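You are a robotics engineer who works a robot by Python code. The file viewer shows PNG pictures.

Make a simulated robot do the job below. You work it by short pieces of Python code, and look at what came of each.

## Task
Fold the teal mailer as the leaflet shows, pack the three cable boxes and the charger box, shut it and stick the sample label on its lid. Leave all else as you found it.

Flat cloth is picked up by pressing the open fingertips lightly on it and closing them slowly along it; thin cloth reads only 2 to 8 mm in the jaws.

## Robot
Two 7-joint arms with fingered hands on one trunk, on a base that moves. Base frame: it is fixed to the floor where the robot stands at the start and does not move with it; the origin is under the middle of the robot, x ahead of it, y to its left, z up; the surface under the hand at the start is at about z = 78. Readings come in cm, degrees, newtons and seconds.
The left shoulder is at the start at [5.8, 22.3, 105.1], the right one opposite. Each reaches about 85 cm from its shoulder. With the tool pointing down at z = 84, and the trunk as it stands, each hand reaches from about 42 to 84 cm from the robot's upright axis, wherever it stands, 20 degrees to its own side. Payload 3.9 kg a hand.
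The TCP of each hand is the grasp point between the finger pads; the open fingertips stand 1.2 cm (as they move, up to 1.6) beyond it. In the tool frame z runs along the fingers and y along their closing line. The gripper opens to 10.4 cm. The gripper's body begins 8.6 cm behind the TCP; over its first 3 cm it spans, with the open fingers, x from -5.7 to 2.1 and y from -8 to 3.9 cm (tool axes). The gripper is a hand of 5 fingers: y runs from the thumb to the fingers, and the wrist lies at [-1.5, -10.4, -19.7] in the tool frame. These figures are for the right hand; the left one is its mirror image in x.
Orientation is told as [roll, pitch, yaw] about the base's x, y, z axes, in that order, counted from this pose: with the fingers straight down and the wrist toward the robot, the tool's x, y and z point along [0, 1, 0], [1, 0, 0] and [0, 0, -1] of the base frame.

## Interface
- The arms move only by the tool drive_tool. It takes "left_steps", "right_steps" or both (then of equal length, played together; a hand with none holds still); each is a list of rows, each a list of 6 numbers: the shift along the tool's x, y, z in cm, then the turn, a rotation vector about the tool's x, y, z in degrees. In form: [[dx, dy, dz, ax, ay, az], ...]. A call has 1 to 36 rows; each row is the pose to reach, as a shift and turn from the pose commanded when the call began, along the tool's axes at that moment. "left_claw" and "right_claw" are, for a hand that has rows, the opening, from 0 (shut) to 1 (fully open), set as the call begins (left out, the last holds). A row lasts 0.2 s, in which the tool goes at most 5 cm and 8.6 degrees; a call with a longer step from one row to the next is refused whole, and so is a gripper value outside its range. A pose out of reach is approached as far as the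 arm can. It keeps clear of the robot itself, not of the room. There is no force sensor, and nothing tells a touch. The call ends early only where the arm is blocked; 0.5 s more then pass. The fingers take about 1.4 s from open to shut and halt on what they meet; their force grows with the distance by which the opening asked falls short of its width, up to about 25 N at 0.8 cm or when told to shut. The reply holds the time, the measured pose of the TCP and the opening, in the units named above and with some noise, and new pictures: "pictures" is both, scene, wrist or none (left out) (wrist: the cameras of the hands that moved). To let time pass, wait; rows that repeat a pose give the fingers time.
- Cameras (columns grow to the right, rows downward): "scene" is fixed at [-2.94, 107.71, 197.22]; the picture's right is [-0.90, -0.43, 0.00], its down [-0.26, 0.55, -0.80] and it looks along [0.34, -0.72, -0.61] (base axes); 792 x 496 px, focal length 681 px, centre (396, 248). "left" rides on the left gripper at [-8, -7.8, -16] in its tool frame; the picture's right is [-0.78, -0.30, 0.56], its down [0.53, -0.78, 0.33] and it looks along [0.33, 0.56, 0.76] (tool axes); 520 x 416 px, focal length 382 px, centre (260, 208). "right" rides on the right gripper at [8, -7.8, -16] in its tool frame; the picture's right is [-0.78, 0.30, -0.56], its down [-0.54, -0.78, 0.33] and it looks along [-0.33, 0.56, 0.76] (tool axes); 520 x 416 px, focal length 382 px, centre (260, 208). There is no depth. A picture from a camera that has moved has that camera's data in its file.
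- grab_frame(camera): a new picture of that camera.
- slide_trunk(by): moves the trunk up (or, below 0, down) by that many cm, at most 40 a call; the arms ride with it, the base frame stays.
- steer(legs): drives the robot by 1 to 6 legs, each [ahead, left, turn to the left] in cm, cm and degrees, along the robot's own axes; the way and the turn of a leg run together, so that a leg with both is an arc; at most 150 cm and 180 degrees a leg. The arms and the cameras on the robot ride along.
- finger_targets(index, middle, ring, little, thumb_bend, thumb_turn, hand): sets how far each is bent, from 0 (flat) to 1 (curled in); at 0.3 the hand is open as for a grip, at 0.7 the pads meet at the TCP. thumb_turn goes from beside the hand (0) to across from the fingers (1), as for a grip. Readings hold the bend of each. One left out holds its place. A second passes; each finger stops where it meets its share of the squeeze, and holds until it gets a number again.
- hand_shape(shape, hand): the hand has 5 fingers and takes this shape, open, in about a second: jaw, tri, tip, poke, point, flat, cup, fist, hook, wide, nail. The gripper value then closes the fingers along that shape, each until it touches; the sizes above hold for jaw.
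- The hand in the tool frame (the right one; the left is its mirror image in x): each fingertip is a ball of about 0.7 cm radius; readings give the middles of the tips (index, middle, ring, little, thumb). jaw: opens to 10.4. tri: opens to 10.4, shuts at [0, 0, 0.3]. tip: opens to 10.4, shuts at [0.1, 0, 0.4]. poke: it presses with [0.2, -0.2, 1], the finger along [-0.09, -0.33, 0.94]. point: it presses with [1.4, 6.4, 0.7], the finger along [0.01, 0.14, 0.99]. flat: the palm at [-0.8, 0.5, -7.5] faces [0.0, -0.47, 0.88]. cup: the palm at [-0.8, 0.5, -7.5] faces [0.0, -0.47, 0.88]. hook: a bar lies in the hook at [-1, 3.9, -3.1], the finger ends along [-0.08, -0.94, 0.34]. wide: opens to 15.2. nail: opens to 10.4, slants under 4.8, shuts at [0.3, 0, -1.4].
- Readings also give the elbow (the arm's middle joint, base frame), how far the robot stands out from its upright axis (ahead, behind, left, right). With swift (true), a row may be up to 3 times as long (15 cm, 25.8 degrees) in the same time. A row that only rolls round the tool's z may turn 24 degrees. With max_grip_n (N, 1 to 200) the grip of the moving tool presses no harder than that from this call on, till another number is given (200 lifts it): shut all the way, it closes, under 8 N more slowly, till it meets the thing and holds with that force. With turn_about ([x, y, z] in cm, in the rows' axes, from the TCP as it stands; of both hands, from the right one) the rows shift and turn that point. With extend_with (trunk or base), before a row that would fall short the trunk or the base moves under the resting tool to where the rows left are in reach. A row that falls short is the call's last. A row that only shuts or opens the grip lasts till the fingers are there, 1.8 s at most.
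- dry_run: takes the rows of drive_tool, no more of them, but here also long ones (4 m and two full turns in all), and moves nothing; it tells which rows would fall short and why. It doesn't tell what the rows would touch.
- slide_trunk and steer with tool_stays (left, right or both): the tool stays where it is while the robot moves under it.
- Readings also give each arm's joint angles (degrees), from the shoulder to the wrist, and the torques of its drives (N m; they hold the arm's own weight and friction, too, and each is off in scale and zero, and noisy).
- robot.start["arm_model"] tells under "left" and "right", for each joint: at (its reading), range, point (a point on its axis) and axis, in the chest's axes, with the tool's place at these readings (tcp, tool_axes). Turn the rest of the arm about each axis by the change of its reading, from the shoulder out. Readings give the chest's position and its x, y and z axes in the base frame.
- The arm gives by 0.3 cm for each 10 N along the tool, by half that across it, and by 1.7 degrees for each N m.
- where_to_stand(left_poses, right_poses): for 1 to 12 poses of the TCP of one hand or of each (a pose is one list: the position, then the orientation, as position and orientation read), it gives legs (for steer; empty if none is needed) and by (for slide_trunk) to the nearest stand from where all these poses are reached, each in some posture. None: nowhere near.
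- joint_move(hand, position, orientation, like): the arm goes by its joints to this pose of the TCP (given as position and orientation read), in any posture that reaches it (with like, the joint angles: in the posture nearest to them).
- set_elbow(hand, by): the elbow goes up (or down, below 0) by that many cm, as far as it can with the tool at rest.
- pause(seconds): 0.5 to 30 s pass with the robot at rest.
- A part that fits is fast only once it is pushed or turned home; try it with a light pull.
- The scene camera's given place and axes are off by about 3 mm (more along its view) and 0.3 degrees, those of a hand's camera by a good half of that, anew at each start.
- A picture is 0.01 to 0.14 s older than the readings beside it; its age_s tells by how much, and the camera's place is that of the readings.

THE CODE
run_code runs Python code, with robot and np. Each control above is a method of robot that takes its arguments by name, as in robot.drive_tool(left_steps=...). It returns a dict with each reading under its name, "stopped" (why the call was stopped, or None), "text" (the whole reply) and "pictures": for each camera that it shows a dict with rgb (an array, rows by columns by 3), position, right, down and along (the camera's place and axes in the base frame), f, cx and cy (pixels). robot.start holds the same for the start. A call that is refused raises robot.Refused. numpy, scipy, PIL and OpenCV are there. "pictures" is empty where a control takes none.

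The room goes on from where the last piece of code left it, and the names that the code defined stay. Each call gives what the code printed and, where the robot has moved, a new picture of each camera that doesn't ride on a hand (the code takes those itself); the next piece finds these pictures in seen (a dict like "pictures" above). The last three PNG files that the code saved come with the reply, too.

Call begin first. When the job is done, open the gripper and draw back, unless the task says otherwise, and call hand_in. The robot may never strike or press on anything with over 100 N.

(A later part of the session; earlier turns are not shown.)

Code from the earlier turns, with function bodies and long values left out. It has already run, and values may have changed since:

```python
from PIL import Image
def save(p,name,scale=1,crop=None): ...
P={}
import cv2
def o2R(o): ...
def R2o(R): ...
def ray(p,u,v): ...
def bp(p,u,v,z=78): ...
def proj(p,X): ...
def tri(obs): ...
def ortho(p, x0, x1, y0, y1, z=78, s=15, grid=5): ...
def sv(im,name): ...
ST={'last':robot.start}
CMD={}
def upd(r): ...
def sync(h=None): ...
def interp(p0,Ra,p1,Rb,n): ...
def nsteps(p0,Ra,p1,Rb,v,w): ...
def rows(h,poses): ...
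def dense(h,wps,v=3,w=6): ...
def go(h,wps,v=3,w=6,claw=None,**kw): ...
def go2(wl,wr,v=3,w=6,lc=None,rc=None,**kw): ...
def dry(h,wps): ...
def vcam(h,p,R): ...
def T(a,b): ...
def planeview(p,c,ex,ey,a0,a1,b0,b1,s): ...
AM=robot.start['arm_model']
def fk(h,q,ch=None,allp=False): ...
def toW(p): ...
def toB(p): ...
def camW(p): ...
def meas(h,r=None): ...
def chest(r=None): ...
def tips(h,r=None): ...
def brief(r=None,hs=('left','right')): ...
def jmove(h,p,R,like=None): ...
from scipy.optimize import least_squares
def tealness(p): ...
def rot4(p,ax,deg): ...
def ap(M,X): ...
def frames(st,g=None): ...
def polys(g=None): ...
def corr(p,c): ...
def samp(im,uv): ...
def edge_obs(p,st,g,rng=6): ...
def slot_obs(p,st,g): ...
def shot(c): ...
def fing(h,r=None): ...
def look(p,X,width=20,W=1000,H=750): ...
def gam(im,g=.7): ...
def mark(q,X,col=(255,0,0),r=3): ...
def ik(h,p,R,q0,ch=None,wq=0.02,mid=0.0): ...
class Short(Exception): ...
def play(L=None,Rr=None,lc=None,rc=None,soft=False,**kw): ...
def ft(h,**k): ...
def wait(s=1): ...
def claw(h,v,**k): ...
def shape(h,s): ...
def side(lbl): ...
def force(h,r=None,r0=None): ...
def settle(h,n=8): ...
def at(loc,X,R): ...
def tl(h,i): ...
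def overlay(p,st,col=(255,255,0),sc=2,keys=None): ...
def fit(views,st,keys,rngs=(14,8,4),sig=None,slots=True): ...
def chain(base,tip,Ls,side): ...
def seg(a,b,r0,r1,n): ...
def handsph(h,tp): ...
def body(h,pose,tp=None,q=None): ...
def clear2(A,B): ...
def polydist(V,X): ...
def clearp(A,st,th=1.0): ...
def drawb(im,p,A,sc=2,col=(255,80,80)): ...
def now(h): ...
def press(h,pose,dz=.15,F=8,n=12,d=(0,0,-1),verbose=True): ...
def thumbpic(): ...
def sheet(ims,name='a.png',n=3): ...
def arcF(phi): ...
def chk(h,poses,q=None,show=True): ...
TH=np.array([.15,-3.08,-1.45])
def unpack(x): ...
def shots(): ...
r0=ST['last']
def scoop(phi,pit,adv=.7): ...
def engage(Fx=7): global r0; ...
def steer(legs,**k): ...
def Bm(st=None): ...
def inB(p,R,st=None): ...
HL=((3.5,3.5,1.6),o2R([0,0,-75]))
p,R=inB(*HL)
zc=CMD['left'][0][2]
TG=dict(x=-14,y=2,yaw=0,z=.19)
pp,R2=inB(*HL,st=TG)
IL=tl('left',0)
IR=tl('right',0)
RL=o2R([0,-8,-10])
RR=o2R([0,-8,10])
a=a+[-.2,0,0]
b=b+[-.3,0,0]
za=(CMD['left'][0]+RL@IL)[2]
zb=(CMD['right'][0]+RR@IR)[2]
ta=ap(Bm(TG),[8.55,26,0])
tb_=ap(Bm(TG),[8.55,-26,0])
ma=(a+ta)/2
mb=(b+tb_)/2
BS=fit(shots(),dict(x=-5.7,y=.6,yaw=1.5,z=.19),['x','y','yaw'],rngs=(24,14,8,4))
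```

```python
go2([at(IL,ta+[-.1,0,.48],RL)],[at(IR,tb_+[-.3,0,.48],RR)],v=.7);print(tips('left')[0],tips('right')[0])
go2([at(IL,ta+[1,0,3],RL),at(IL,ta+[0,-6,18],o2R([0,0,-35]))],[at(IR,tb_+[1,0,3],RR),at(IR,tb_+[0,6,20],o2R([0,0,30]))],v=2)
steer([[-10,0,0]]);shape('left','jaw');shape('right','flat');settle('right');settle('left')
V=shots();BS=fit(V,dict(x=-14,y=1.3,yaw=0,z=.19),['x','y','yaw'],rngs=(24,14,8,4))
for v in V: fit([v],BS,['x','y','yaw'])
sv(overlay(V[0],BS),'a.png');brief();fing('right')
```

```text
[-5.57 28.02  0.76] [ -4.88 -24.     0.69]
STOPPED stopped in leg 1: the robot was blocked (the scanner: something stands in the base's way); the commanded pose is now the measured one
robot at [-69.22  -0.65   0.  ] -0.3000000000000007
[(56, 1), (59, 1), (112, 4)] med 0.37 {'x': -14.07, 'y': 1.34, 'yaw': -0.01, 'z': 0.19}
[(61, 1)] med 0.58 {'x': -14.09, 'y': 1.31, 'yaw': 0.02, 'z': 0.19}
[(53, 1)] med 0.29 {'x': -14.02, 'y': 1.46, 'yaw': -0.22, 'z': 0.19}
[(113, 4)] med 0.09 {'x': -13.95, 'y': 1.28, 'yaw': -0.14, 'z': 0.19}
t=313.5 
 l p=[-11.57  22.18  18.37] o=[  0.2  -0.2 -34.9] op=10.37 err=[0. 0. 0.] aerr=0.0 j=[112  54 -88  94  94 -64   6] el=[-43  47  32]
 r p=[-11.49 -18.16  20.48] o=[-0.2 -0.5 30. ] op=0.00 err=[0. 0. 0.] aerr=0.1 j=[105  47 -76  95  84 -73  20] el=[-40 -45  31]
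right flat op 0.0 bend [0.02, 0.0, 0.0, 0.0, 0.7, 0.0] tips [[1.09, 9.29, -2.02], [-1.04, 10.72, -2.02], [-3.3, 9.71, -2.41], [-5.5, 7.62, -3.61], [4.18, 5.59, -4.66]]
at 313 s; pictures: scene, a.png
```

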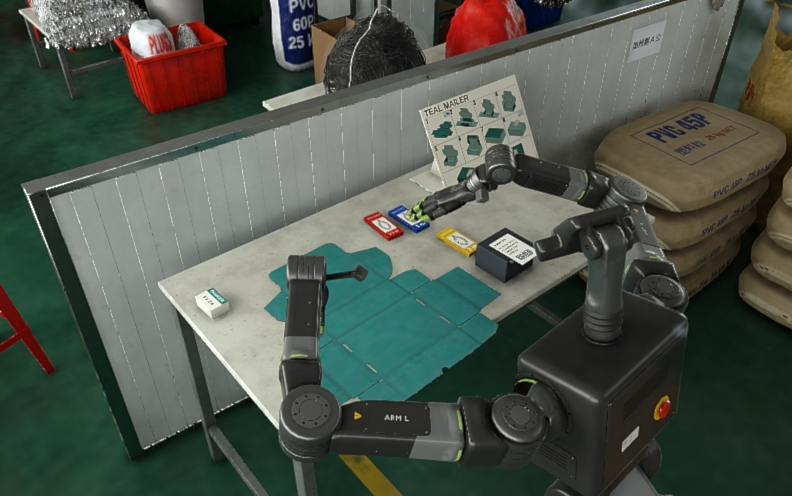

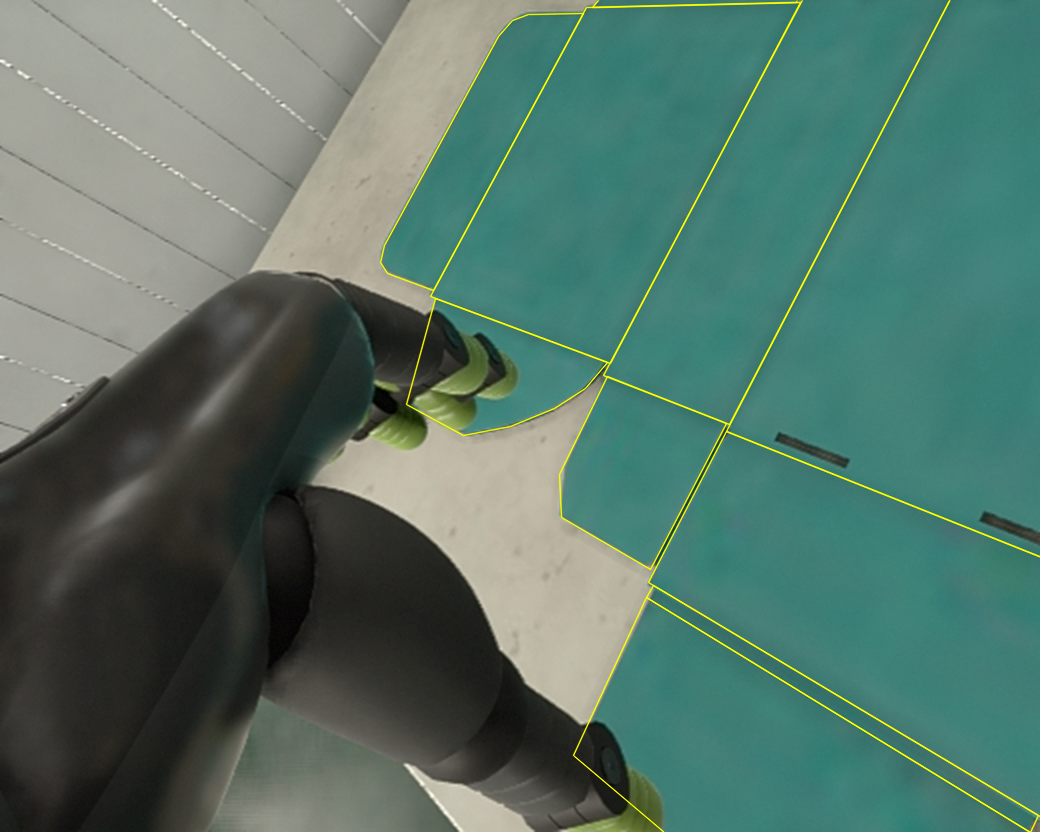

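```python
OBST={'printer':((-24,-46,0),(-7.5,-32.5,9)),'yellow':((-5.5,-39.5,0),(8,-33.6,1.9)),'red':((15,-29,0),(29,-22.3,1.9)),'blue':((12.5,-37,0),(26,-31,1.9)),'charger':((21.2,26.8,0),(28.8,32.2,3.2))}
def clearenv(A,th=1.0):
    S=A[0];out=[];N=np.array(A[1])
    dx=np.maximum(0,(-25.93+.0655*S[:,1])-S[:,0]);dy=np.maximum(0,S[:,1]-(37.7-.0655*S[:,0]));dz=np.maximum(0,np.maximum(S[:,2],-7-S[:,2]))
    d=np.sqrt(dx**2+dy**2+dz**2)-S[:,3]
    L=[('table',d)]
    for k,(a,b) in OBST.items(): L.append((k,np.linalg.norm(np.maximum(0,np.maximum(np.array(a)-S[:,:3],S[:,:3]-np.array(b))),axis=1)-S[:,3]))
    for k,d in L:
        for n in set(N[d<th]): out.append('%s/%s:%.1f'%(k,n,d[N==n].min()))
    return ' '.join(out)
LO,HI=np.array(AM['left']['range']).T
def margin(q): return float(np.minimum(q-LO,HI-q).min())
def ev(h,poses,sts=None,tp=None,other=None,th=.8,q=None,show=True):
    q=np.array(ST['last'][h+'_joint angles']) if q is None else q;worst=0;mm=99;lines=[]
    for i,(p,R) in enumerate(poses):
        q,e,pts=ik(h,p,R,q,mid=.03);A=body(h,(np.array(p,float),R),tp,q);worst=max(worst,e);mm=min(mm,margin(q))
        st=sts[i] if isinstance(sts,list) else sts
        o=other[i] if isinstance(other,list) else other
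        lines.append('  %d %s e=%.1f | %s %s %s'%(i,np.round(q).astype(int),e,clearp(A,st,th) if st else '',clearenv(A,th),clear2(A,o) if o else ''))
    if show: print('\n'.join(lines))
    return worst,mm
def onp(st,k,x,y,z=0): return ap(frames(st)[k],[x,y,z])
HL=inB((4,5.5,1.5),o2R([0,0,-80]));LH=body('left',HL)
TM=tl('right',1)
for o in [(0,-20,45),(0,-20,60),(0,-10,45),(0,-30,50)]:
    R=o2R(o);sts=[dict(BS,F=a) for a in (0,30,60,90,120,140)]
    print(o);ev('right',[at(TM,onp(s,'F',-15.3,-6,-.9),R) for s in sts],sts,other=LH,th=.4)
```

```text
(0, -20, 45)
  0 [ 40  66 -79 141  -5 -37  58] e=0.0 | F/little:-0.2+ F/littletip:-0.7+ F/ringtip:-0.5- F/middle:-0.7- F/middletip:-0.7- F/ring:-0.4+ FR/little:-0.2+ FR/littletip:-0.2+  (19.2, 'middletip', 'indextip')
  1 [ 40  67 -72 144   6 -41  51] e=1.6 | F/little:-0.7+ F/littletip:-0.7- F/ringtip:-0.7+ F/middle:0.1- F/middletip:0.1- F/ring:-0.7+ FR/little:-0.6+ FR/littletip:-0.5+  (18.5, 'ringtip', 'index')
  2 [ 43  67 -66 144  19 -43  45] e=1.6 | F/little:-0.1- F/littletip:-0.6- F/ringtip:-0.5- F/middletip:0.2- F/ring:-0.3- FR/little:-0.0- FR/littletip:-0.1-  (16.4, 'middletip', 'index')
  3 [ 47  64 -62 141  29 -43  39] e=0.0 | F/ringtip:-0.6- F/middletip:0.2- F/littletip:-0.5- F/ring:0.4- FR/littletip:0.2-  (13.4, 'middletip', 'index')
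  4 [ 49  61 -60 134  35 -42  33] e=0.0 | F/ringtip:-0.5- F/middletip:0.2- F/littletip:-0.2- FR/littletip:0.3-  (10.2, 'middletip', 'index')
  5 [ 48  58 -59 130  37 -41  29] e=0.0 | F/ringtip:-0.3- F/middletip:0.2- F/littletip:0.1-  (8.5, 'middletip', 'index')
(0, -20, 60)
  0 [ 50  71 -81 132  36 -18  19] e=0.0 | F/little:-0.2+ F/littletip:-0.7+ F/ringtip:-0.5- F/middle:-0.7- F/middletip:-0.7- F/ring:-0.4+ FR/little:-0.2+ FR/littletip:-0.1+ table/littletip:-0.0 (18.5, 'ringtip', 'indextip')
  1 [ 52  73 -76 136  46 -22  13] e=0.0 | F/little:0.1+ F/littletip:-0.2+ F/ringtip:-0.6+ F/middle:-0.1- F/middletip:-0.1- F/ring:-0.3+ FR/little:0.2+ FR/littletip:0.2+  (17.8, 'ringtip', 'index')
  2 [ 55  72 -71 135  58 -26   6] e=0.0 | F/little:-0.1+ F/littletip:0.0+ F/ringtip:-0.5+ F/middletip:0.2- F/ring:-0.5+ FR/little:-0.2+ FR/littletip:0.1+  (15.9, 'ringtip', 'index')
  3 [ 56  68 -67 130  69 -30  -1] e=0.0 | F/little:-0.6+ F/littletip:-0.6+ F/ringtip:-0.6+ F/middletip:0.2- F/ring:-0.5- FR/little:-0.3+ FR/littletip:-0.3+  (13.1, 'ringtip', 'index')
  4 [ 56  64 -63 123  75 -32  -9] e=0.0 | F/little:0.0- F/littletip:-0.5+ F/ringtip:-0.4+ F/middletip:0.2- F/ring:0.3- FR/little:0.2- FR/littletip:0.2+  (10.2, 'middletip', 'index')
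  5 [ 53  60 -60 118  78 -34 -14] e=0.0 | F/ringtip:-0.7- F/middletip:0.2- F/littletip:-0.2+  (8.5, 'middletip', 'index')
(0, -10, 45)
  0 [ 53  64 -83 144  17 -50  49] e=1.2 | F/littletip:-0.6+ F/ringtip:-0.7+ F/middle:-0.6+ F/middletip:-0.6+ F/ring:0.0+ FR/littletip:0.3+  (19.1, 'ringtip', 'indextip')
  1 [ 53  65 -74 144  27 -54  45] e=4.1 | F/little:0.1+ F/littletip:-0.3+ F/ringtip:-0.6+ F/middle:-0.2- F/middletip:-0.2- F/ring:-0.2+ FR/little:0.3+ FR/littletip:0.2+  (18.5, 'ringtip', 'index')
  2 [ 56  64 -67 144  38 -57  41] e=2.9 | F/little:-0.0- F/littletip:-0.6+ F/ringtip:-0.7- F/middletip:0.2- F/ring:-0.6- FR/little:0.3- FR/littletip:0.0+  (16.4, 'middletip', 'index')
  3 [ 59  61 -64 142  45 -58  36] e=0.0 | F/ringtip:-0.6- F/middletip:0.2- F/littletip:-0.6- F/ring:0.2- FR/littletip:0.3-  (13.4, 'middletip', 'index')
  4 [ 60  58 -63 135  49 -56  30] e=0.0 | F/ringtip:-0.4- F/middletip:0.2- F/littletip:0.0-  (10.2, 'middletip', 'index')
  5 [ 58  56 -62 130  49 -55  27] e=0.0 | F/ringtip:-0.2- F/middletip:0.2-  (8.5, 'middletip', 'index')
(0, -30, 50)
  0 [ 23  66 -65 132 -22 -18  65] e=0.0 | F/little:-0.5- F/littletip:-0.5- F/ringtip:-0.8- F/middle:-0.4- F/middletip:-0.3- F/ring:-0.8- FR/little:-0.7+ FR/littletip:-0.5-  (19.0, 'ringtip', 'indextip')
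  1 [ 28  68 -65 137 -10 -20  58] e=0.0 | F/little:-0.4- F/littletip:-0.4- F/ringtip:-0.6- F/middle:0.3- F/middletip:0.2- F/ring:-0.6- FR/little:-0.4- FR/littletip:-0.4-  (18.3, 'ringtip', 'index')
  2 [ 36  69 -65 138   4 -22  51] e=0.0 | F/little:-0.1- F/littletip:-0.7+ F/ringtip:-0.6- F/middletip:0.2- F/ring:-0.2- FR/little:-0.1- FR/littletip:-0.1-  (16.3, 'ringtip', 'index')
  3 [ 43  67 -66 134  17 -22  43] e=0.0 | F/little:0.2- F/littletip:-0.4+ F/ringtip:-0.6+ F/middletip:0.2- F/ring:0.2- FR/little:0.2- FR/littletip:-0.1-  (13.4, 'middletip', 'index')
  4 [ 48  64 -67 128  26 -20  35] e=0.0 | F/ringtip:-0.6+ F/middletip:0.2- F/littletip:-0.5+ FR/littletip:0.0-  (10.2, 'middletip', 'index')
  5 [ 49  61 -68 123  31 -18  30] e=0.0 | F/ringtip:-0.6- F/middletip:0.2- F/littletip:-0.7- FR/littletip:0.1-  (8.5, 'middletip', 'index')
at 313 s; pictures: none, as the robot has not moved
```

```python
TP_A=np.array([[0.54,-0.59,-5.83],[-0.97,-0.69,-5.84],[-2.5,-0.91,-6.41],[-3.61,-0.87,-6.71],[0.15,-3.08,-1.45]])
TP_B=np.array([[1.13,9.56,-2.44],[-1.26,10.69,-1.96],[-3.31,9.76,-2.39],[-5.34,7.56,-3.76],[0.15,-3.08,-1.45]])
for tp in (TP_A,TP_B):
  for o in [(0,-10,30),(0,-20,40)]:
    R=o2R(o);sts=[dict(BS,F=a) for a in (0,30,60,90,120,140)]
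    print(o);ev('right',[at(TH,onp(s,'F',-15.6,-8,-1.0),R) for s in sts],sts,tp=tp,other=LH,th=.6)
```

```text
(0, -10, 30)
  0 [ 69  43 -83 131  23 -69  63] e=0.0 | F/thumb:0.2+ F/thumbtip:-0.4-  (13.5, 'palm', 'index')
  1 [ 70  42 -77 133  30 -73  59] e=0.0 | F/thumbtip:0.2-  (13.2, 'palm', 'palm')
  2 [ 73  41 -73 130  36 -74  56] e=0.0 | F/thumbtip:0.3-  (11.9, 'middle', 'palm')
  3 [ 76  40 -71 124  41 -72  51] e=0.0 | F/thumbtip:0.3-  (9.3, 'index', 'palm')
  4 [ 76  38 -70 116  43 -68  46] e=0.0 | F/thumbtip:0.2-  (6.6, 'index', 'index')
  5 [ 74  36 -69 111  42 -65  43] e=0.0 | F/thumbtip:0.3-  (5.0, 'index', 'index')
(0, -20, 40)
  0 [ 60  49 -79 132  15 -52  55] e=0.0 | F/thumb:0.2- F/thumbtip:-0.2-  (14.9, 'middle', 'index')
  1 [ 61  48 -72 135  24 -57  50] e=0.0 | F/thumbtip:0.3-  (14.5, 'middle', 'index')
  2 [ 64  47 -67 132  32 -58  46] e=0.0 | F/thumbtip:0.3-  (12.6, 'middle', 'palm')
  3 [ 67  45 -65 126  38 -57  41] e=0.0 | F/thumbtip:0.3-  (10.0, 'middle', 'palm')
  4 [ 67  42 -64 118  41 -54  35] e=0.0 | F/thumbtip:0.2-  (7.2, 'index', 'palm')
  5 [ 66  40 -63 113  42 -52  31] e=0.0 | F/thumbtip:0.2-  (5.6, 'index', 'index')
(0, -10, 30)
  0 [ 69  43 -83 131  23 -69  63] e=0.0 | F/thumb:0.2+ F/thumbtip:-0.4-  (6.4, 'middletip', 'index')
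  1 [ 70  42 -77 133  30 -73  59] e=0.0 | F/thumbtip:0.2-  (5.9, 'middletip', 'index')
  2 [ 73  41 -73 130  36 -74  56] e=0.0 | F/thumbtip:0.3-  (4.1, 'middletip', 'index')
  3 [ 76  40 -71 124  41 -72  51] e=0.0 | F/thumbtip:0.3-  (2.5, 'indextip', 'palm')
  4 [ 76  38 -70 116  43 -68  46] e=0.0 | F/thumbtip:0.2-  (1.0, 'indextip', 'palm')
  5 [ 74  36 -69 111  42 -65  43] e=0.0 | F/thumbtip:0.3-  (0.6, 'indextip', 'middle')
(0, -20, 40)
  0 [ 60  49 -79 132  15 -52  55] e=0.0 | F/thumb:0.2- F/thumbtip:-0.2-  (7.6, 'ringtip', 'index')
  1 [ 61  48 -72 135  24 -57  50] e=0.0 | F/thumbtip:0.3-  (7.0, 'middletip', 'palm')
  2 [ 64  47 -67 132  32 -58  46] e=0.0 | F/thumbtip:0.3-  (4.9, 'middletip', 'palm')
  3 [ 67  45 -65 126  38 -57  41] e=0.0 | F/thumbtip:0.3-  (2.8, 'middletip', 'palm')
  4 [ 67  42 -64 118  41 -54  35] e=0.0 | F/thumbtip:0.2-  (1.3, 'indextip', 'palm')
  5 [ 66  40 -63 113  42 -52  31] e=0.0 | F/thumbtip:0.2-  (0.1, 'indextip', 'palm')
at 313 s; pictures: none, as the robot has not moved
```

```python
def hookthumb(h):
    shape(h,'nail');claw(h,.45);settle(h);ft(h,index=1,middle=1,ring=1,little=1);settle(h);fing(h)
hookthumb('right');TH=tl('right',4)
go('left',[(HL[0]+[0,0,5],HL[1])]);print(press('left',HL,dz=.25,F=8,verbose=False))
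RF=o2R([0,-20,40])
go('right',[at(TH,(-33,-8,12),RF),at(TH,(-33.5,-8,-1.4),RF)],v=2.5);brief()
go('right',[at(TH,onp(dict(BS,F=0),'F',-15.5,-8,-1.5),RF)],v=.8);r0=ST['last']
def foldF(a,b,step=6,loc=(-15.5,-8,-1.0),R=None):
    n=max(1,int(np.ceil(abs(b-a)/step)));R=RF if R is None else R
    return play(Rr=[at(TH,onp(dict(BS,F=x),'F',*loc),R) for x in np.linspace(a,b,n+1)[1:]])
for a,b in [(0,15),(15,45),(45,90)]:
    foldF(a,b);print(b,force('right',ST['last'],r0),meas('right')[0]-CMD['right'][0])
shots();sv(overlay(P['right'],dict(BS,F=90)),'b.png');sv(overlay(P['scene'],dict(BS,F=90),sc=3)[600:1300,700:1600],'a.png')
```

```text
right fingers op 3.55 bend [1.0, 1.0, 1.0, 1.0, 0.39, 1.0] tips [[0.51, -0.44, -5.74], [-0.86, -0.74, -5.7], [-2.45, -1.04, -6.24], [-3.62, -0.99, -6.69], [0.07, -3.06, -1.56]]
[-1.18  1.76 10.07]
STOPPED None ['right hand out of reach, approached as far as the arm can: row 10 (row 10: joint 4 at its end (1 is at the shoulder); short by 1.9 cm and 2.0 degrees)']
t=330.9 
 l p=[-9.79  6.9   1.37] o=[  0.4  -1.  -80.3] op=10.02 err=[0.28 0.06 0.62] aerr=1.1 j=[ 89  29 -84  70 108 -59 -48] el=[-35  36  22]
 r p=[-28.83  -7.04  12.13] o=[  0.4 -18.2  39.2] op=3.55 err=[ 2.02 -1.18 13.95] aerr=2.0 j=[ 88  54 -77 143  45 -62  58] el=[-43 -48  24]
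Traceback (most recent call last):
  File "code52", line 7, in <module>
    go('right',[at(TH,(-33,-8,12),RF),at(TH,(-33.5,-8,-1.4),RF)],v=2.5);brief()
    ~~^^^^^^^^^^^^^^^^^^^^^^^^^^^^^^^^^^^^^^^^^^^^^^^^^^^^^^^^^^^^^^^^^
  File "code3", line 53, in go
    return play(L=d,lc=claw,**kw) if h=='left' else play(Rr=d,rc=claw,**kw)
                                                    ~~~~^^^^^^^^^^^^^^^^^^^
  File "code17", line 19, in play
    if not soft: raise Short()
                 ^^^^^^^^^^^^^
Short
at 331 s; pictures: scene
```

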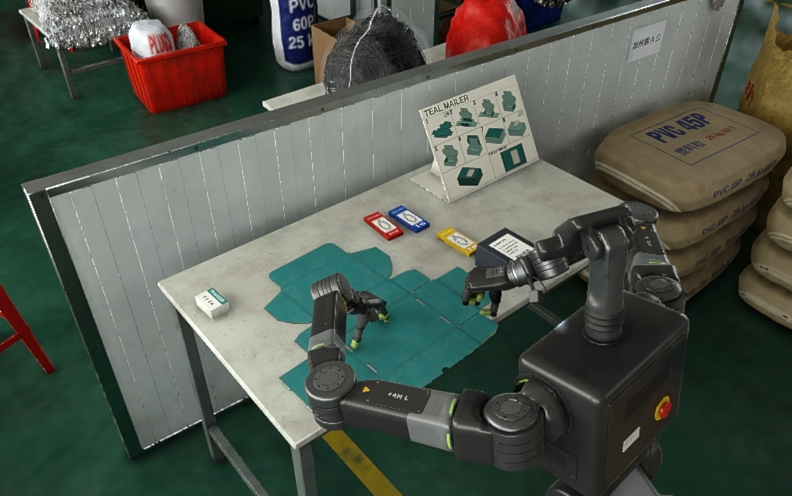

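```python
RF=o2R([0,-20,48]);W=[at(TH,(-31,-6,8),RF),at(TH,(-32.7,-6,2.5),RF),at(TH,(-32.9,-6,-1.5),RF),at(TH,(-29.6,-6.5,-1.5),RF)]
w,m=ev('right',W,BS)
assert w<.1
go('right',W[:3],v=2);brief(hs=['right'])
go('right',[at(TH,onp(dict(BS,F=0),'F',-15.5,-8,-1.5),RF)],v=.8);r0=ST['last']
def foldF(a,b,step=6,loc=(-15.5,-8,-1.0),R=None):
    n=max(1,int(np.ceil(abs(b-a)/step)));R=RF if R is None else R
    return play(Rr=[at(TH,onp(dict(BS,F=x),'F',*loc),R) for x in np.linspace(a,b,n+1)[1:]])
for a,b in [(0,15),(15,45),(45,90)]:
    foldF(a,b);print(b,force('right',ST['last'],r0),meas('right')[0]-CMD['right'][0])
shots();sv(overlay(P['right'],dict(BS,F=90)),'b.png');sv(overlay(P['scene'],dict(BS,F=90),sc=3)[700:1400,800:1700],'a.png')
```

```text
0 [ 76  50 -76 138  37 -54  48] e=0.0 |   
  1 [ 61  50 -75 138  26 -53  46] e=0.0 |   
  2 [ 51  49 -72 135  20 -49  42] e=0.0 |   
  3 [ 52  48 -68 129  27 -46  36] e=0.0 | F/thumb:0.4- F/thumbtip:0.4-  
t=333.2 
 r p=[-30.52  -3.21  -1.69] o=[ -0.1 -20.1  47.8] op=3.55 err=[0.05 0.3  0.23] aerr=0.3 j=[ 66  50 -88 135  14 -47  56] el=[-45 -47  15]
15 [ 1.33  0.26 -0.58] [-0.08  0.18  0.22]
45 [-7.01 -4.87  1.63] [-0.35  0.22  0.23]
90 [-5.98 -4.09  1.56] [-0.04  0.28  0.29]
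at 339 s; pictures: scene, b.png, a.png
```

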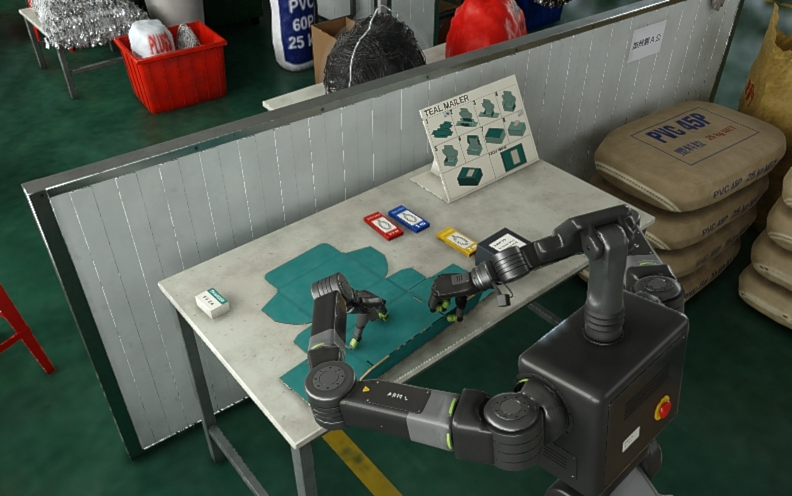

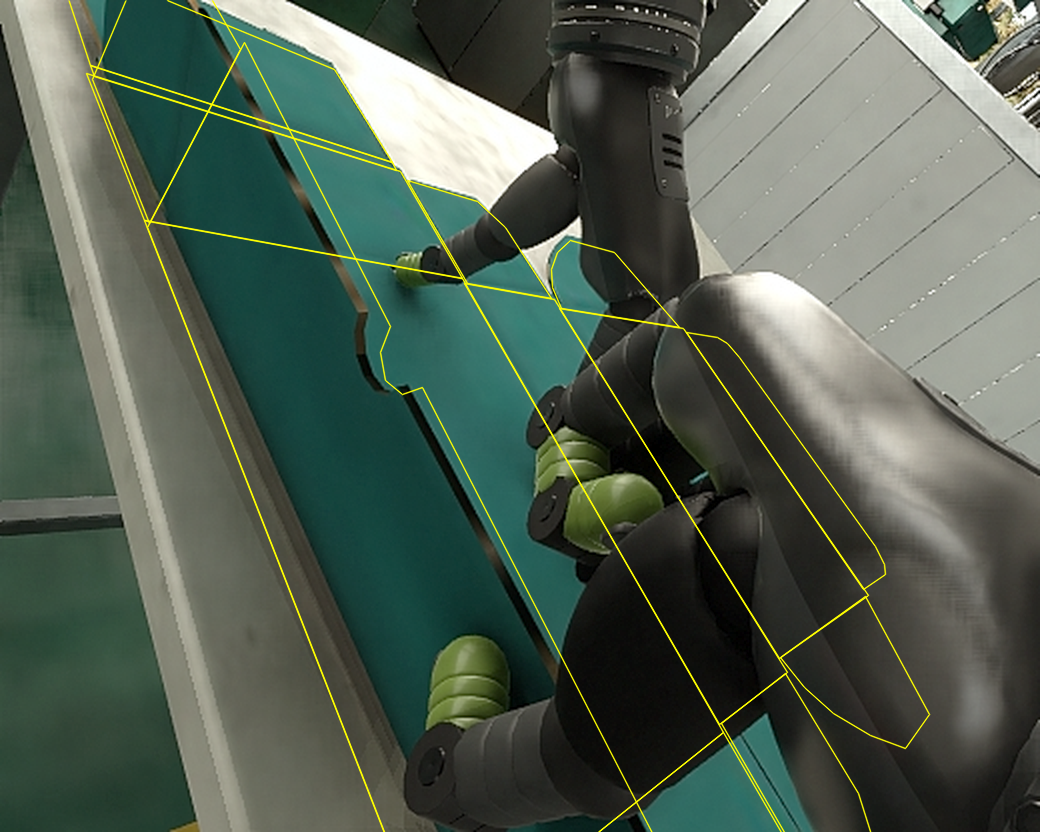

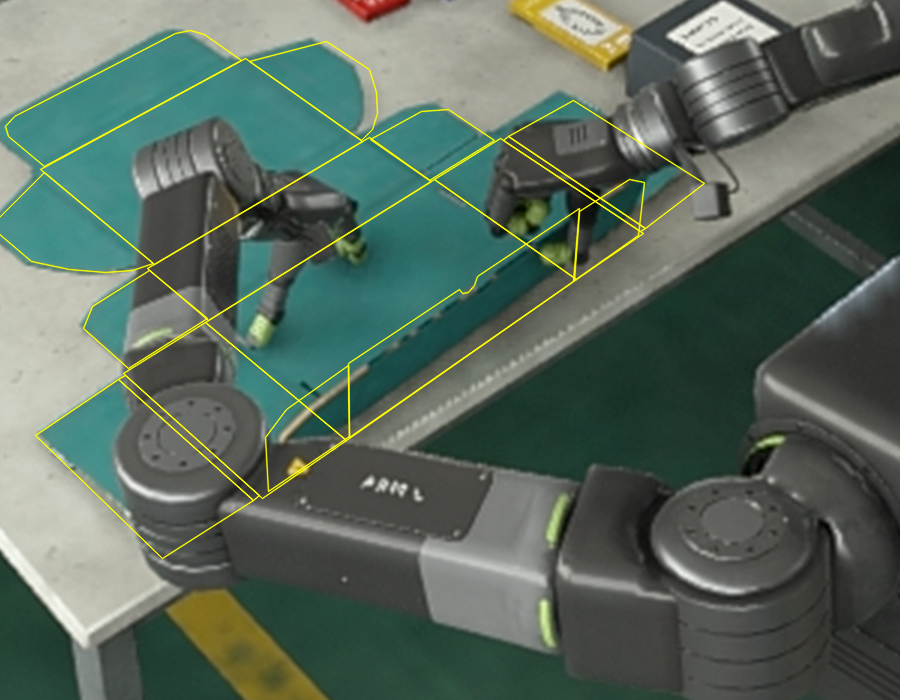

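```python
TK=0.19
def inpoly(V,Xp):
    a=V[:,:2];b=np.roll(a,-1,0);ab=b-a
    cr=((a[:,1]>Xp[:,1:2])!=(b[:,1]>Xp[:,1:2]))&(Xp[:,:1]<a[:,0]+ab[:,0]*(Xp[:,1:2]-a[:,1])/np.where(ab[:,1]==0,1e-9,ab[:,1]))
    return cr.sum(1)%2==1
def visible(o,X,M,D,S=None,skip=None):
    vis=np.ones(len(X),bool);L=np.linalg.norm(X-o,axis=1)
    for k in D:
        if k==skip: continue
        Mi=np.linalg.inv(M[k]);ol=ap(Mi,o);Xl=ap(Mi,X);t=(ol[2]+TK/2)/np.where(np.abs(ol[2]-Xl[:,2])<1e-9,1e-9,ol[2]-Xl[:,2])
        H=ol+(Xl-ol)*t[:,None];vis&=~((t>0)&((1-t)*L>.6)&inpoly(D[k],H[:,:2]))
    if S is not None and len(S):
        S=S[np.linalg.norm(S[:,:3]-o,axis=1)>S[:,3]+1.5]
        d=(X-o)/L[:,None];t=d@(S[:,:3]-o).T;dd=np.sqrt(np.maximum(0,((S[:,:3]-o)**2).sum(1)-t**2))
        vis&=~((t>0)&(t<L[:,None])&(dd<S[:,3]+.35)).any(1)
    return vis
def robotsph():
    out=[]
    for h in('left','right'):
        A=now(h);out.append(A[0]);pts=fk(h,ST['last'][h+'_joint angles'],None,True)[2];out.append(np.array(seg(pts[1],pts[3],6,5.5,8)))
    return np.vstack(out)
_shot=shot
def shot(c):
    p=_shot(c);p['sph']=robotsph();return p
HINGE_E={'F':[8],'B':[3],'Lid':[3,0,1,2],'T':[7],'base':[0,1,2,3]}
for n in 'LR': HINGE_E.update({'F'+n:[4],'B'+n:[4],'S'+n:[3,1],'P'+n:[0,1,2,3],'I'+n:[3],'W'+n:[6]})
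def gobs(p,st,rng,panels=None):
    M=frames(st);D=polys();im=cv2.GaussianBlur(np.asarray(p['rgb']).astype(np.float32),(0,0),.7);im=np.sqrt(im+4)*12;h,w=im.shape[:2];o=p['position'];out=[]
    for k in panels or D:
        V=D[k];side=ap(np.linalg.inv(M[k]),o)[2]>0;zz=0 if side else -TK
        for e in range(len(V)):
            a,b=V[e],V[(e+1)%len(V)];Ln=np.linalg.norm(b-a)
            if k=='base':
                if abs(st.get(['SR','B','SL','F'][e],0))<35: continue
            elif e in HINGE_E[k] and not (e==HINGE_E[k][0] and k[0] in 'FB' and len(k)==2 and abs(st.get(k,0))>40): continue
            if Ln<1.2: continue
            Lc=a+(b-a)*np.linspace(.12,.88,max(2,int(Ln/.7)))[:,None]+[0,0,zz];X=ap(M[k],Lc)
            ok=((X-o)@p['along']>3)&visible(o,X,M,D,p.get('sph'),k)
            if not ok.any(): continue
            Lc=Lc[ok];X=X[ok];u=proj(p,X);d=proj(p,X+M[k][:3,:3]@(b-a)/Ln*.2)-u;d/=np.linalg.norm(d,axis=1)[:,None];nn=np.c_[-d[:,1],d[:,0]]
            s=np.arange(-rng-1,rng+1.1,.5);uv=u[:,None]+s[None,:,None]*nn[:,None]
            val=sum(np.stack([samp(im[...,c],uv+d[:,None]*t) for c in range(3)],-1) for t in(-1.5,0,1.5))/3
            g=np.linalg.norm(val[:,2:]-val[:,:-2],axis=2);ss=s[1:-1];gw=np.minimum(g,25+.15*g)*np.exp(-.5*(ss/(rng*.8))**2)
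            for i in range(len(u)):
                j=gw[i].argmax()
                if rng+2<u[i,0]<w-rng-2 and rng+2<u[i,1]<h-rng-2 and g[i,j]>6 and 0<j<len(ss)-1: out.append((k,Lc[i],u[i]+ss[j]*nn[i],nn[i]))
    return out
def gfit(views,st,keys,rngs=(16,10,6,3),panels=None,pts=(),quiet=False):
    st=dict(st)
    for rg in rngs:
        OB=[(p,gobs(p,st,rg if p['f']<500 else max(2.5,rg/2.5),panels)) for p in views];x0=np.array([st.get(k,0) for k in keys],float)
        GR=[(p,k,np.array([o[1] for o in ob if o[0]==k]),np.array([o[2] for o in ob if o[0]==k]),np.array([o[3] for o in ob if o[0]==k])) for p,ob in OB for k in set(o[0] for o in ob)]
        def res(x):
            s=dict(st);s.update(zip(keys,x));M=frames(s)
            r=[((proj(p,ap(M[k],Lc))-u)*nn).sum(1)*(1 if p['f']<500 else 1.3) for p,k,Lc,u,nn in GR]
            r+=[5*(proj(p,ap(M[k],l))-np.array(u)) for p,k,l,u in pts]
            return np.concatenate(r+[(x-x0)*np.array([1 if k in 'xyz' else .15 for k in keys])])
        o=least_squares(res,x0,loss='cauchy',f_scale=max(1,rg/4));st.update(zip(keys,[round(float(v),2) for v in o.x]))
    if not quiet: print([len(e) for _,e in OB],'med %.2f'%np.median(np.abs(o.fun)),{k:st[k] for k in keys})
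    return st
def overlay(p,st,col=(255,255,0),sc=2,keys=None,g=.75):
    im=np.array(Image.fromarray(np.asarray(p['rgb']).astype(np.uint8)).resize((int(p['rgb'].shape[1]*sc),int(p['rgb'].shape[0]*sc)),Image.LANCZOS))
    im=gam(im,g)
    if st is None: return im
    M=frames(st);D=polys();o=p['position']
    for k in keys or D:
        V=D[k]+[0,0,0 if ap(np.linalg.inv(M[k]),o)[2]>0 else -TK]
        L=np.vstack([a+(b-a)*np.linspace(0,1,max(2,int(np.linalg.norm(b-a)/.35)))[:,None] for a,b in zip(V,np.roll(V,-1,0))]);X=ap(M[k],L)
        X=X[((X-o)@p['along']>2)&visible(o,X,M,D,p.get('sph'),k)]
        for u in proj(p,X)*sc:
            if abs(u[0])<5000 and abs(u[1])<5000: cv2.circle(im,(int(u[0]),int(u[1])),1,col,-1)
    return im
def scn(st,sc=3,w=1000,h=800,c=None):
    im=overlay(P['scene'],st,sc=sc);u=proj(P['scene'],[BS['x']+3,BS['y'],6] if c is None else c)*sc;x0=int(max(0,u[0]-w/2));y0=int(max(0,u[1]-h/2));return im[y0:y0+h,x0:x0+w]
def show(st=None,which='lrs'):
    for c in which:
        if c=='s': sv(scn(st),'s.png')
        else: sv(overlay(P['left' if c=='l' else 'right'],st),c+'.png')
V=shots();BS=gfit(V,dict(BS,x=-13.3,yaw=2.5,F=80),['x','y','yaw','F','FL','FR']);show(BS)
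```

```text
[43, 152, 317] med 0.70 {'x': -12.85, 'y': 1.39, 'yaw': 1.26, 'F': 80.29, 'FL': 1.69, 'FR': -0.75}
at 339 s; pictures: l.png, r.png, s.png
```

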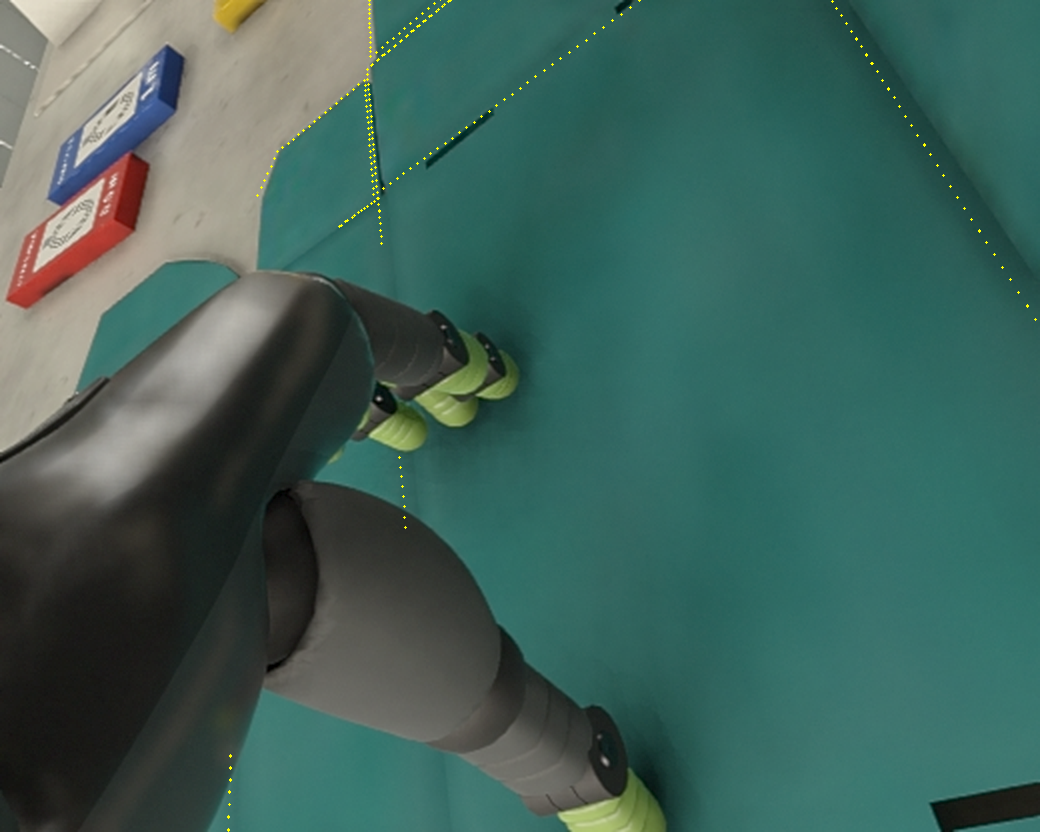

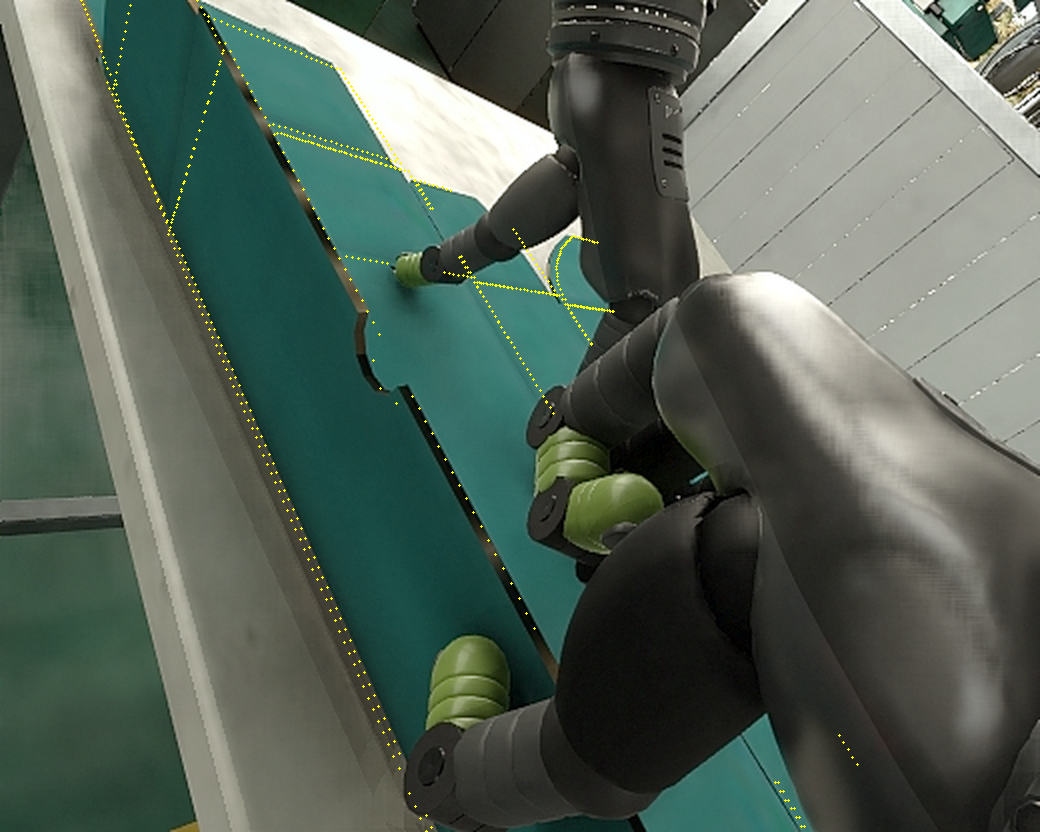

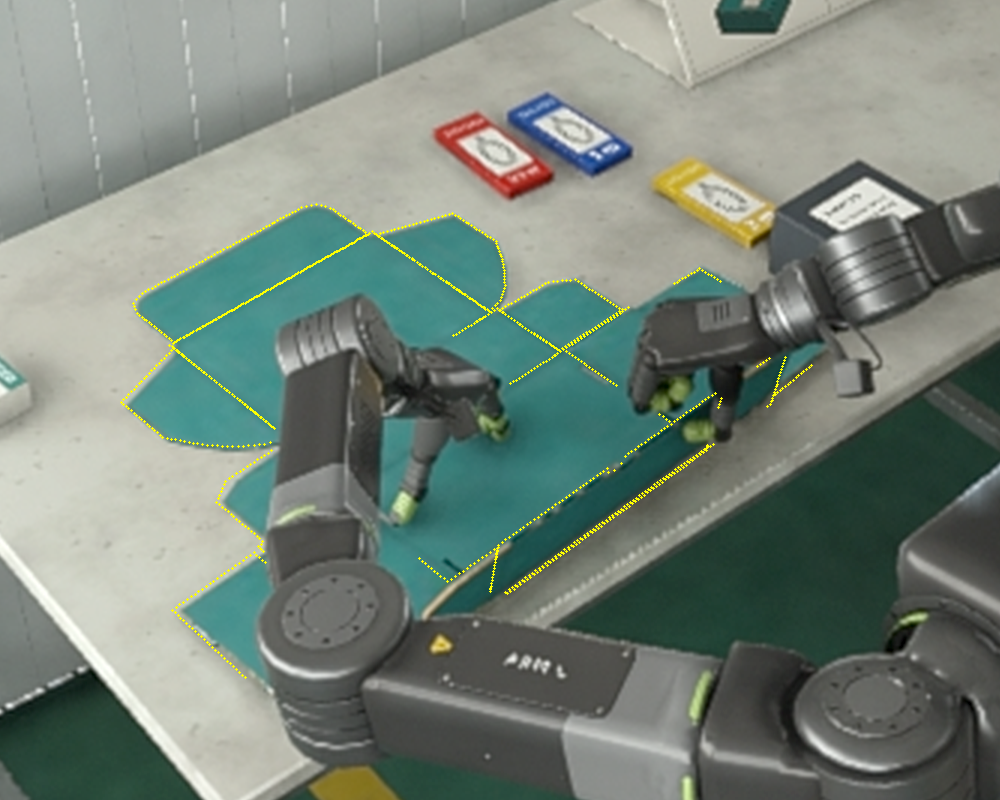

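```python
BS=fit(V,BS,['x','y','yaw']);BS=gfit(V,BS,['F'],panels=['F','FL','FR'])
rA=ST['last']
go('right',[at(TH,onp(dict(BS,F=70),'F',-15.5,-8,-1.0),RF)],v=.5);print(force('right',rA,ST['last']))
foldF(70,30);print(force('right',rA,ST['last']))
V=shots()
for f0 in (35,50,65): gfit(V,dict(BS,F=f0),['F'],panels=['F','FL','FR'])
show(dict(BS,F=50),'rs')
```

```text
[(31, 0), (24, 0), (125, 1)] med 0.23 {'x': -13.24, 'y': 1.19, 'yaw': 1.73, 'z': 0.19, 'F': 80.29, 'FL': 1.69, 'FR': -0.75}
[0, 43, 57] med 0.75 {'F': 82.7}
[-3.34 -2.31  0.8 ]
[-7.33 -2.52 -0.55]
[0, 48, 32] med 0.63 {'F': 37.82}
[0, 47, 29] med 0.78 {'F': 42.62}
[0, 17, 27] med 0.43 {'F': 58.53}
at 343 s; pictures: scene, r.png, s.png
```

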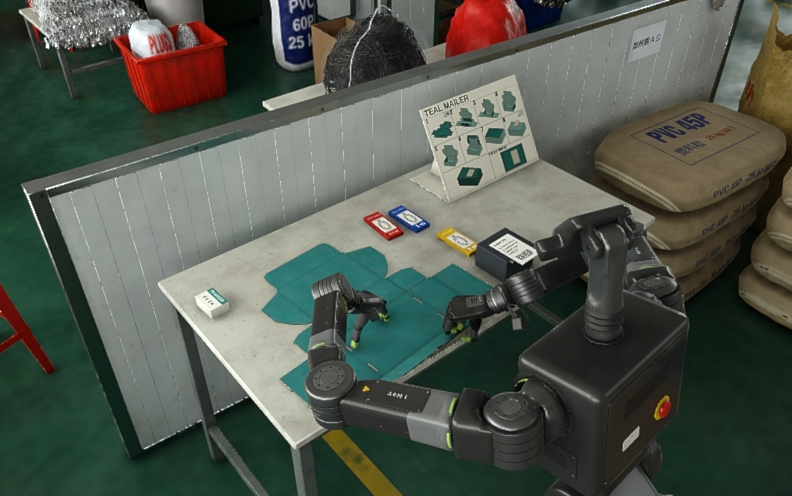

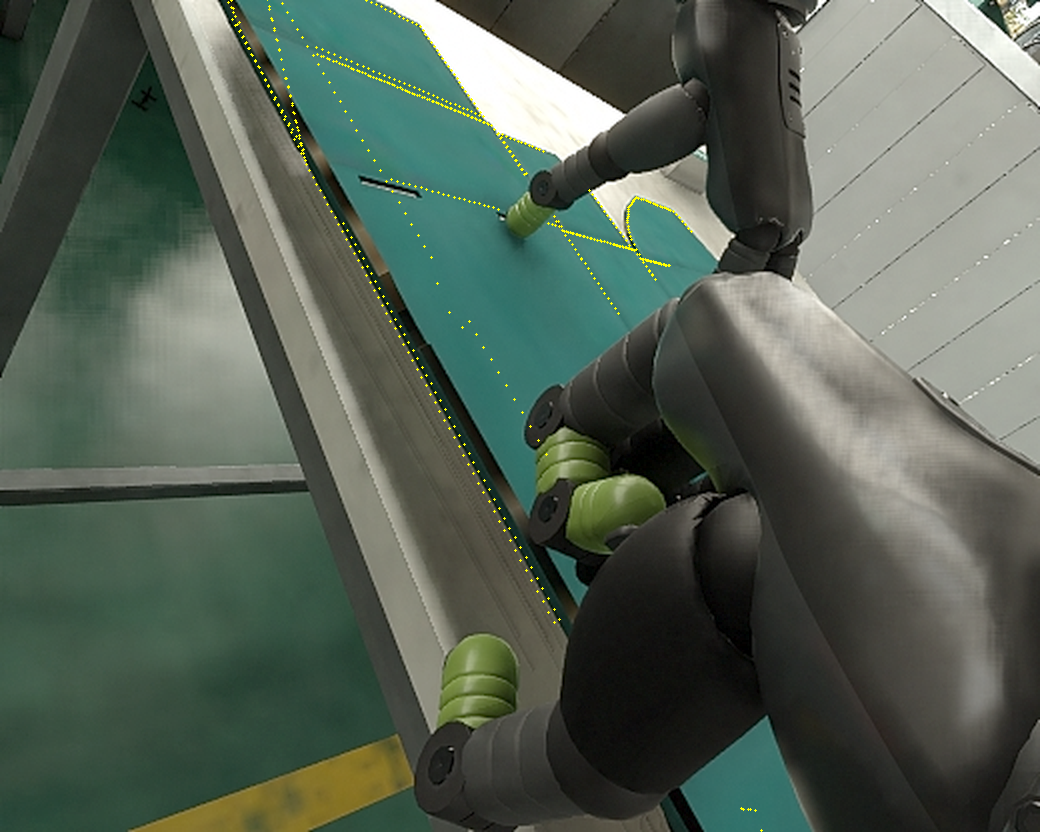

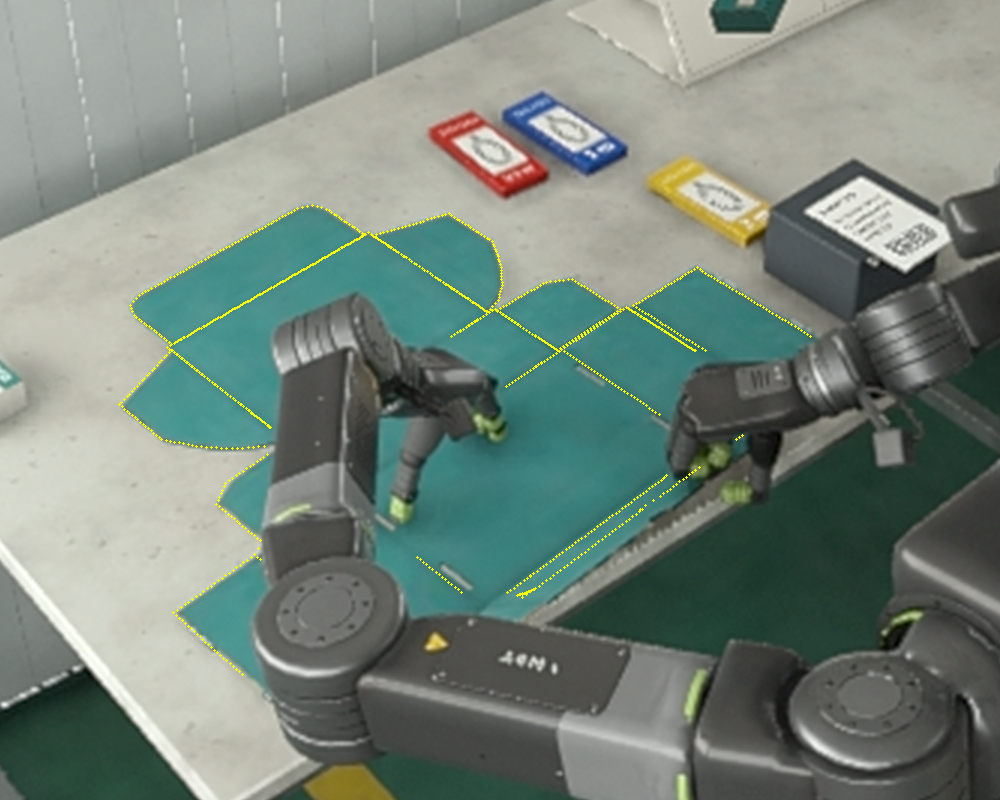

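```python
print(clearp(now('right'),dict(BS,F=39),1.5))
c=CMD['right'][0]
w,m=ev('right',[(c+[-2.5,3,3],o2R([0,-10,55])),(c+[-2,3,9],o2R([0,0,55]))],dict(BS,F=45))
go('right',[(c+[-2.5,3,3],o2R([0,-10,55])),(c+[-2,3,9],o2R([0,0,55]))],v=1,soft=True);wait(1)
V=shots()
for f0 in (40,52,65): gfit(V,dict(BS,F=f0),['F'],panels=['F','FL','FR'])
show(dict(BS,F=50),'rs')
```

```text
F/thumbtip:1.3- F/indextip:0.7+ F/middle:1.3+ F/middletip:1.3+ F/index:0.7+
  0 [ 83  43 -82 130  52 -55  38] e=0.0 |   
  1 [ 94  37 -77 123  72 -69  33] e=0.0 |   
[0, 50, 59] med 0.88 {'F': 38.61}
[0, 52, 47] med 0.62 {'F': 56.63}
[0, 49, 46] med 0.58 {'F': 58.01}
at 349 s; pictures: scene, r.png, s.png
```

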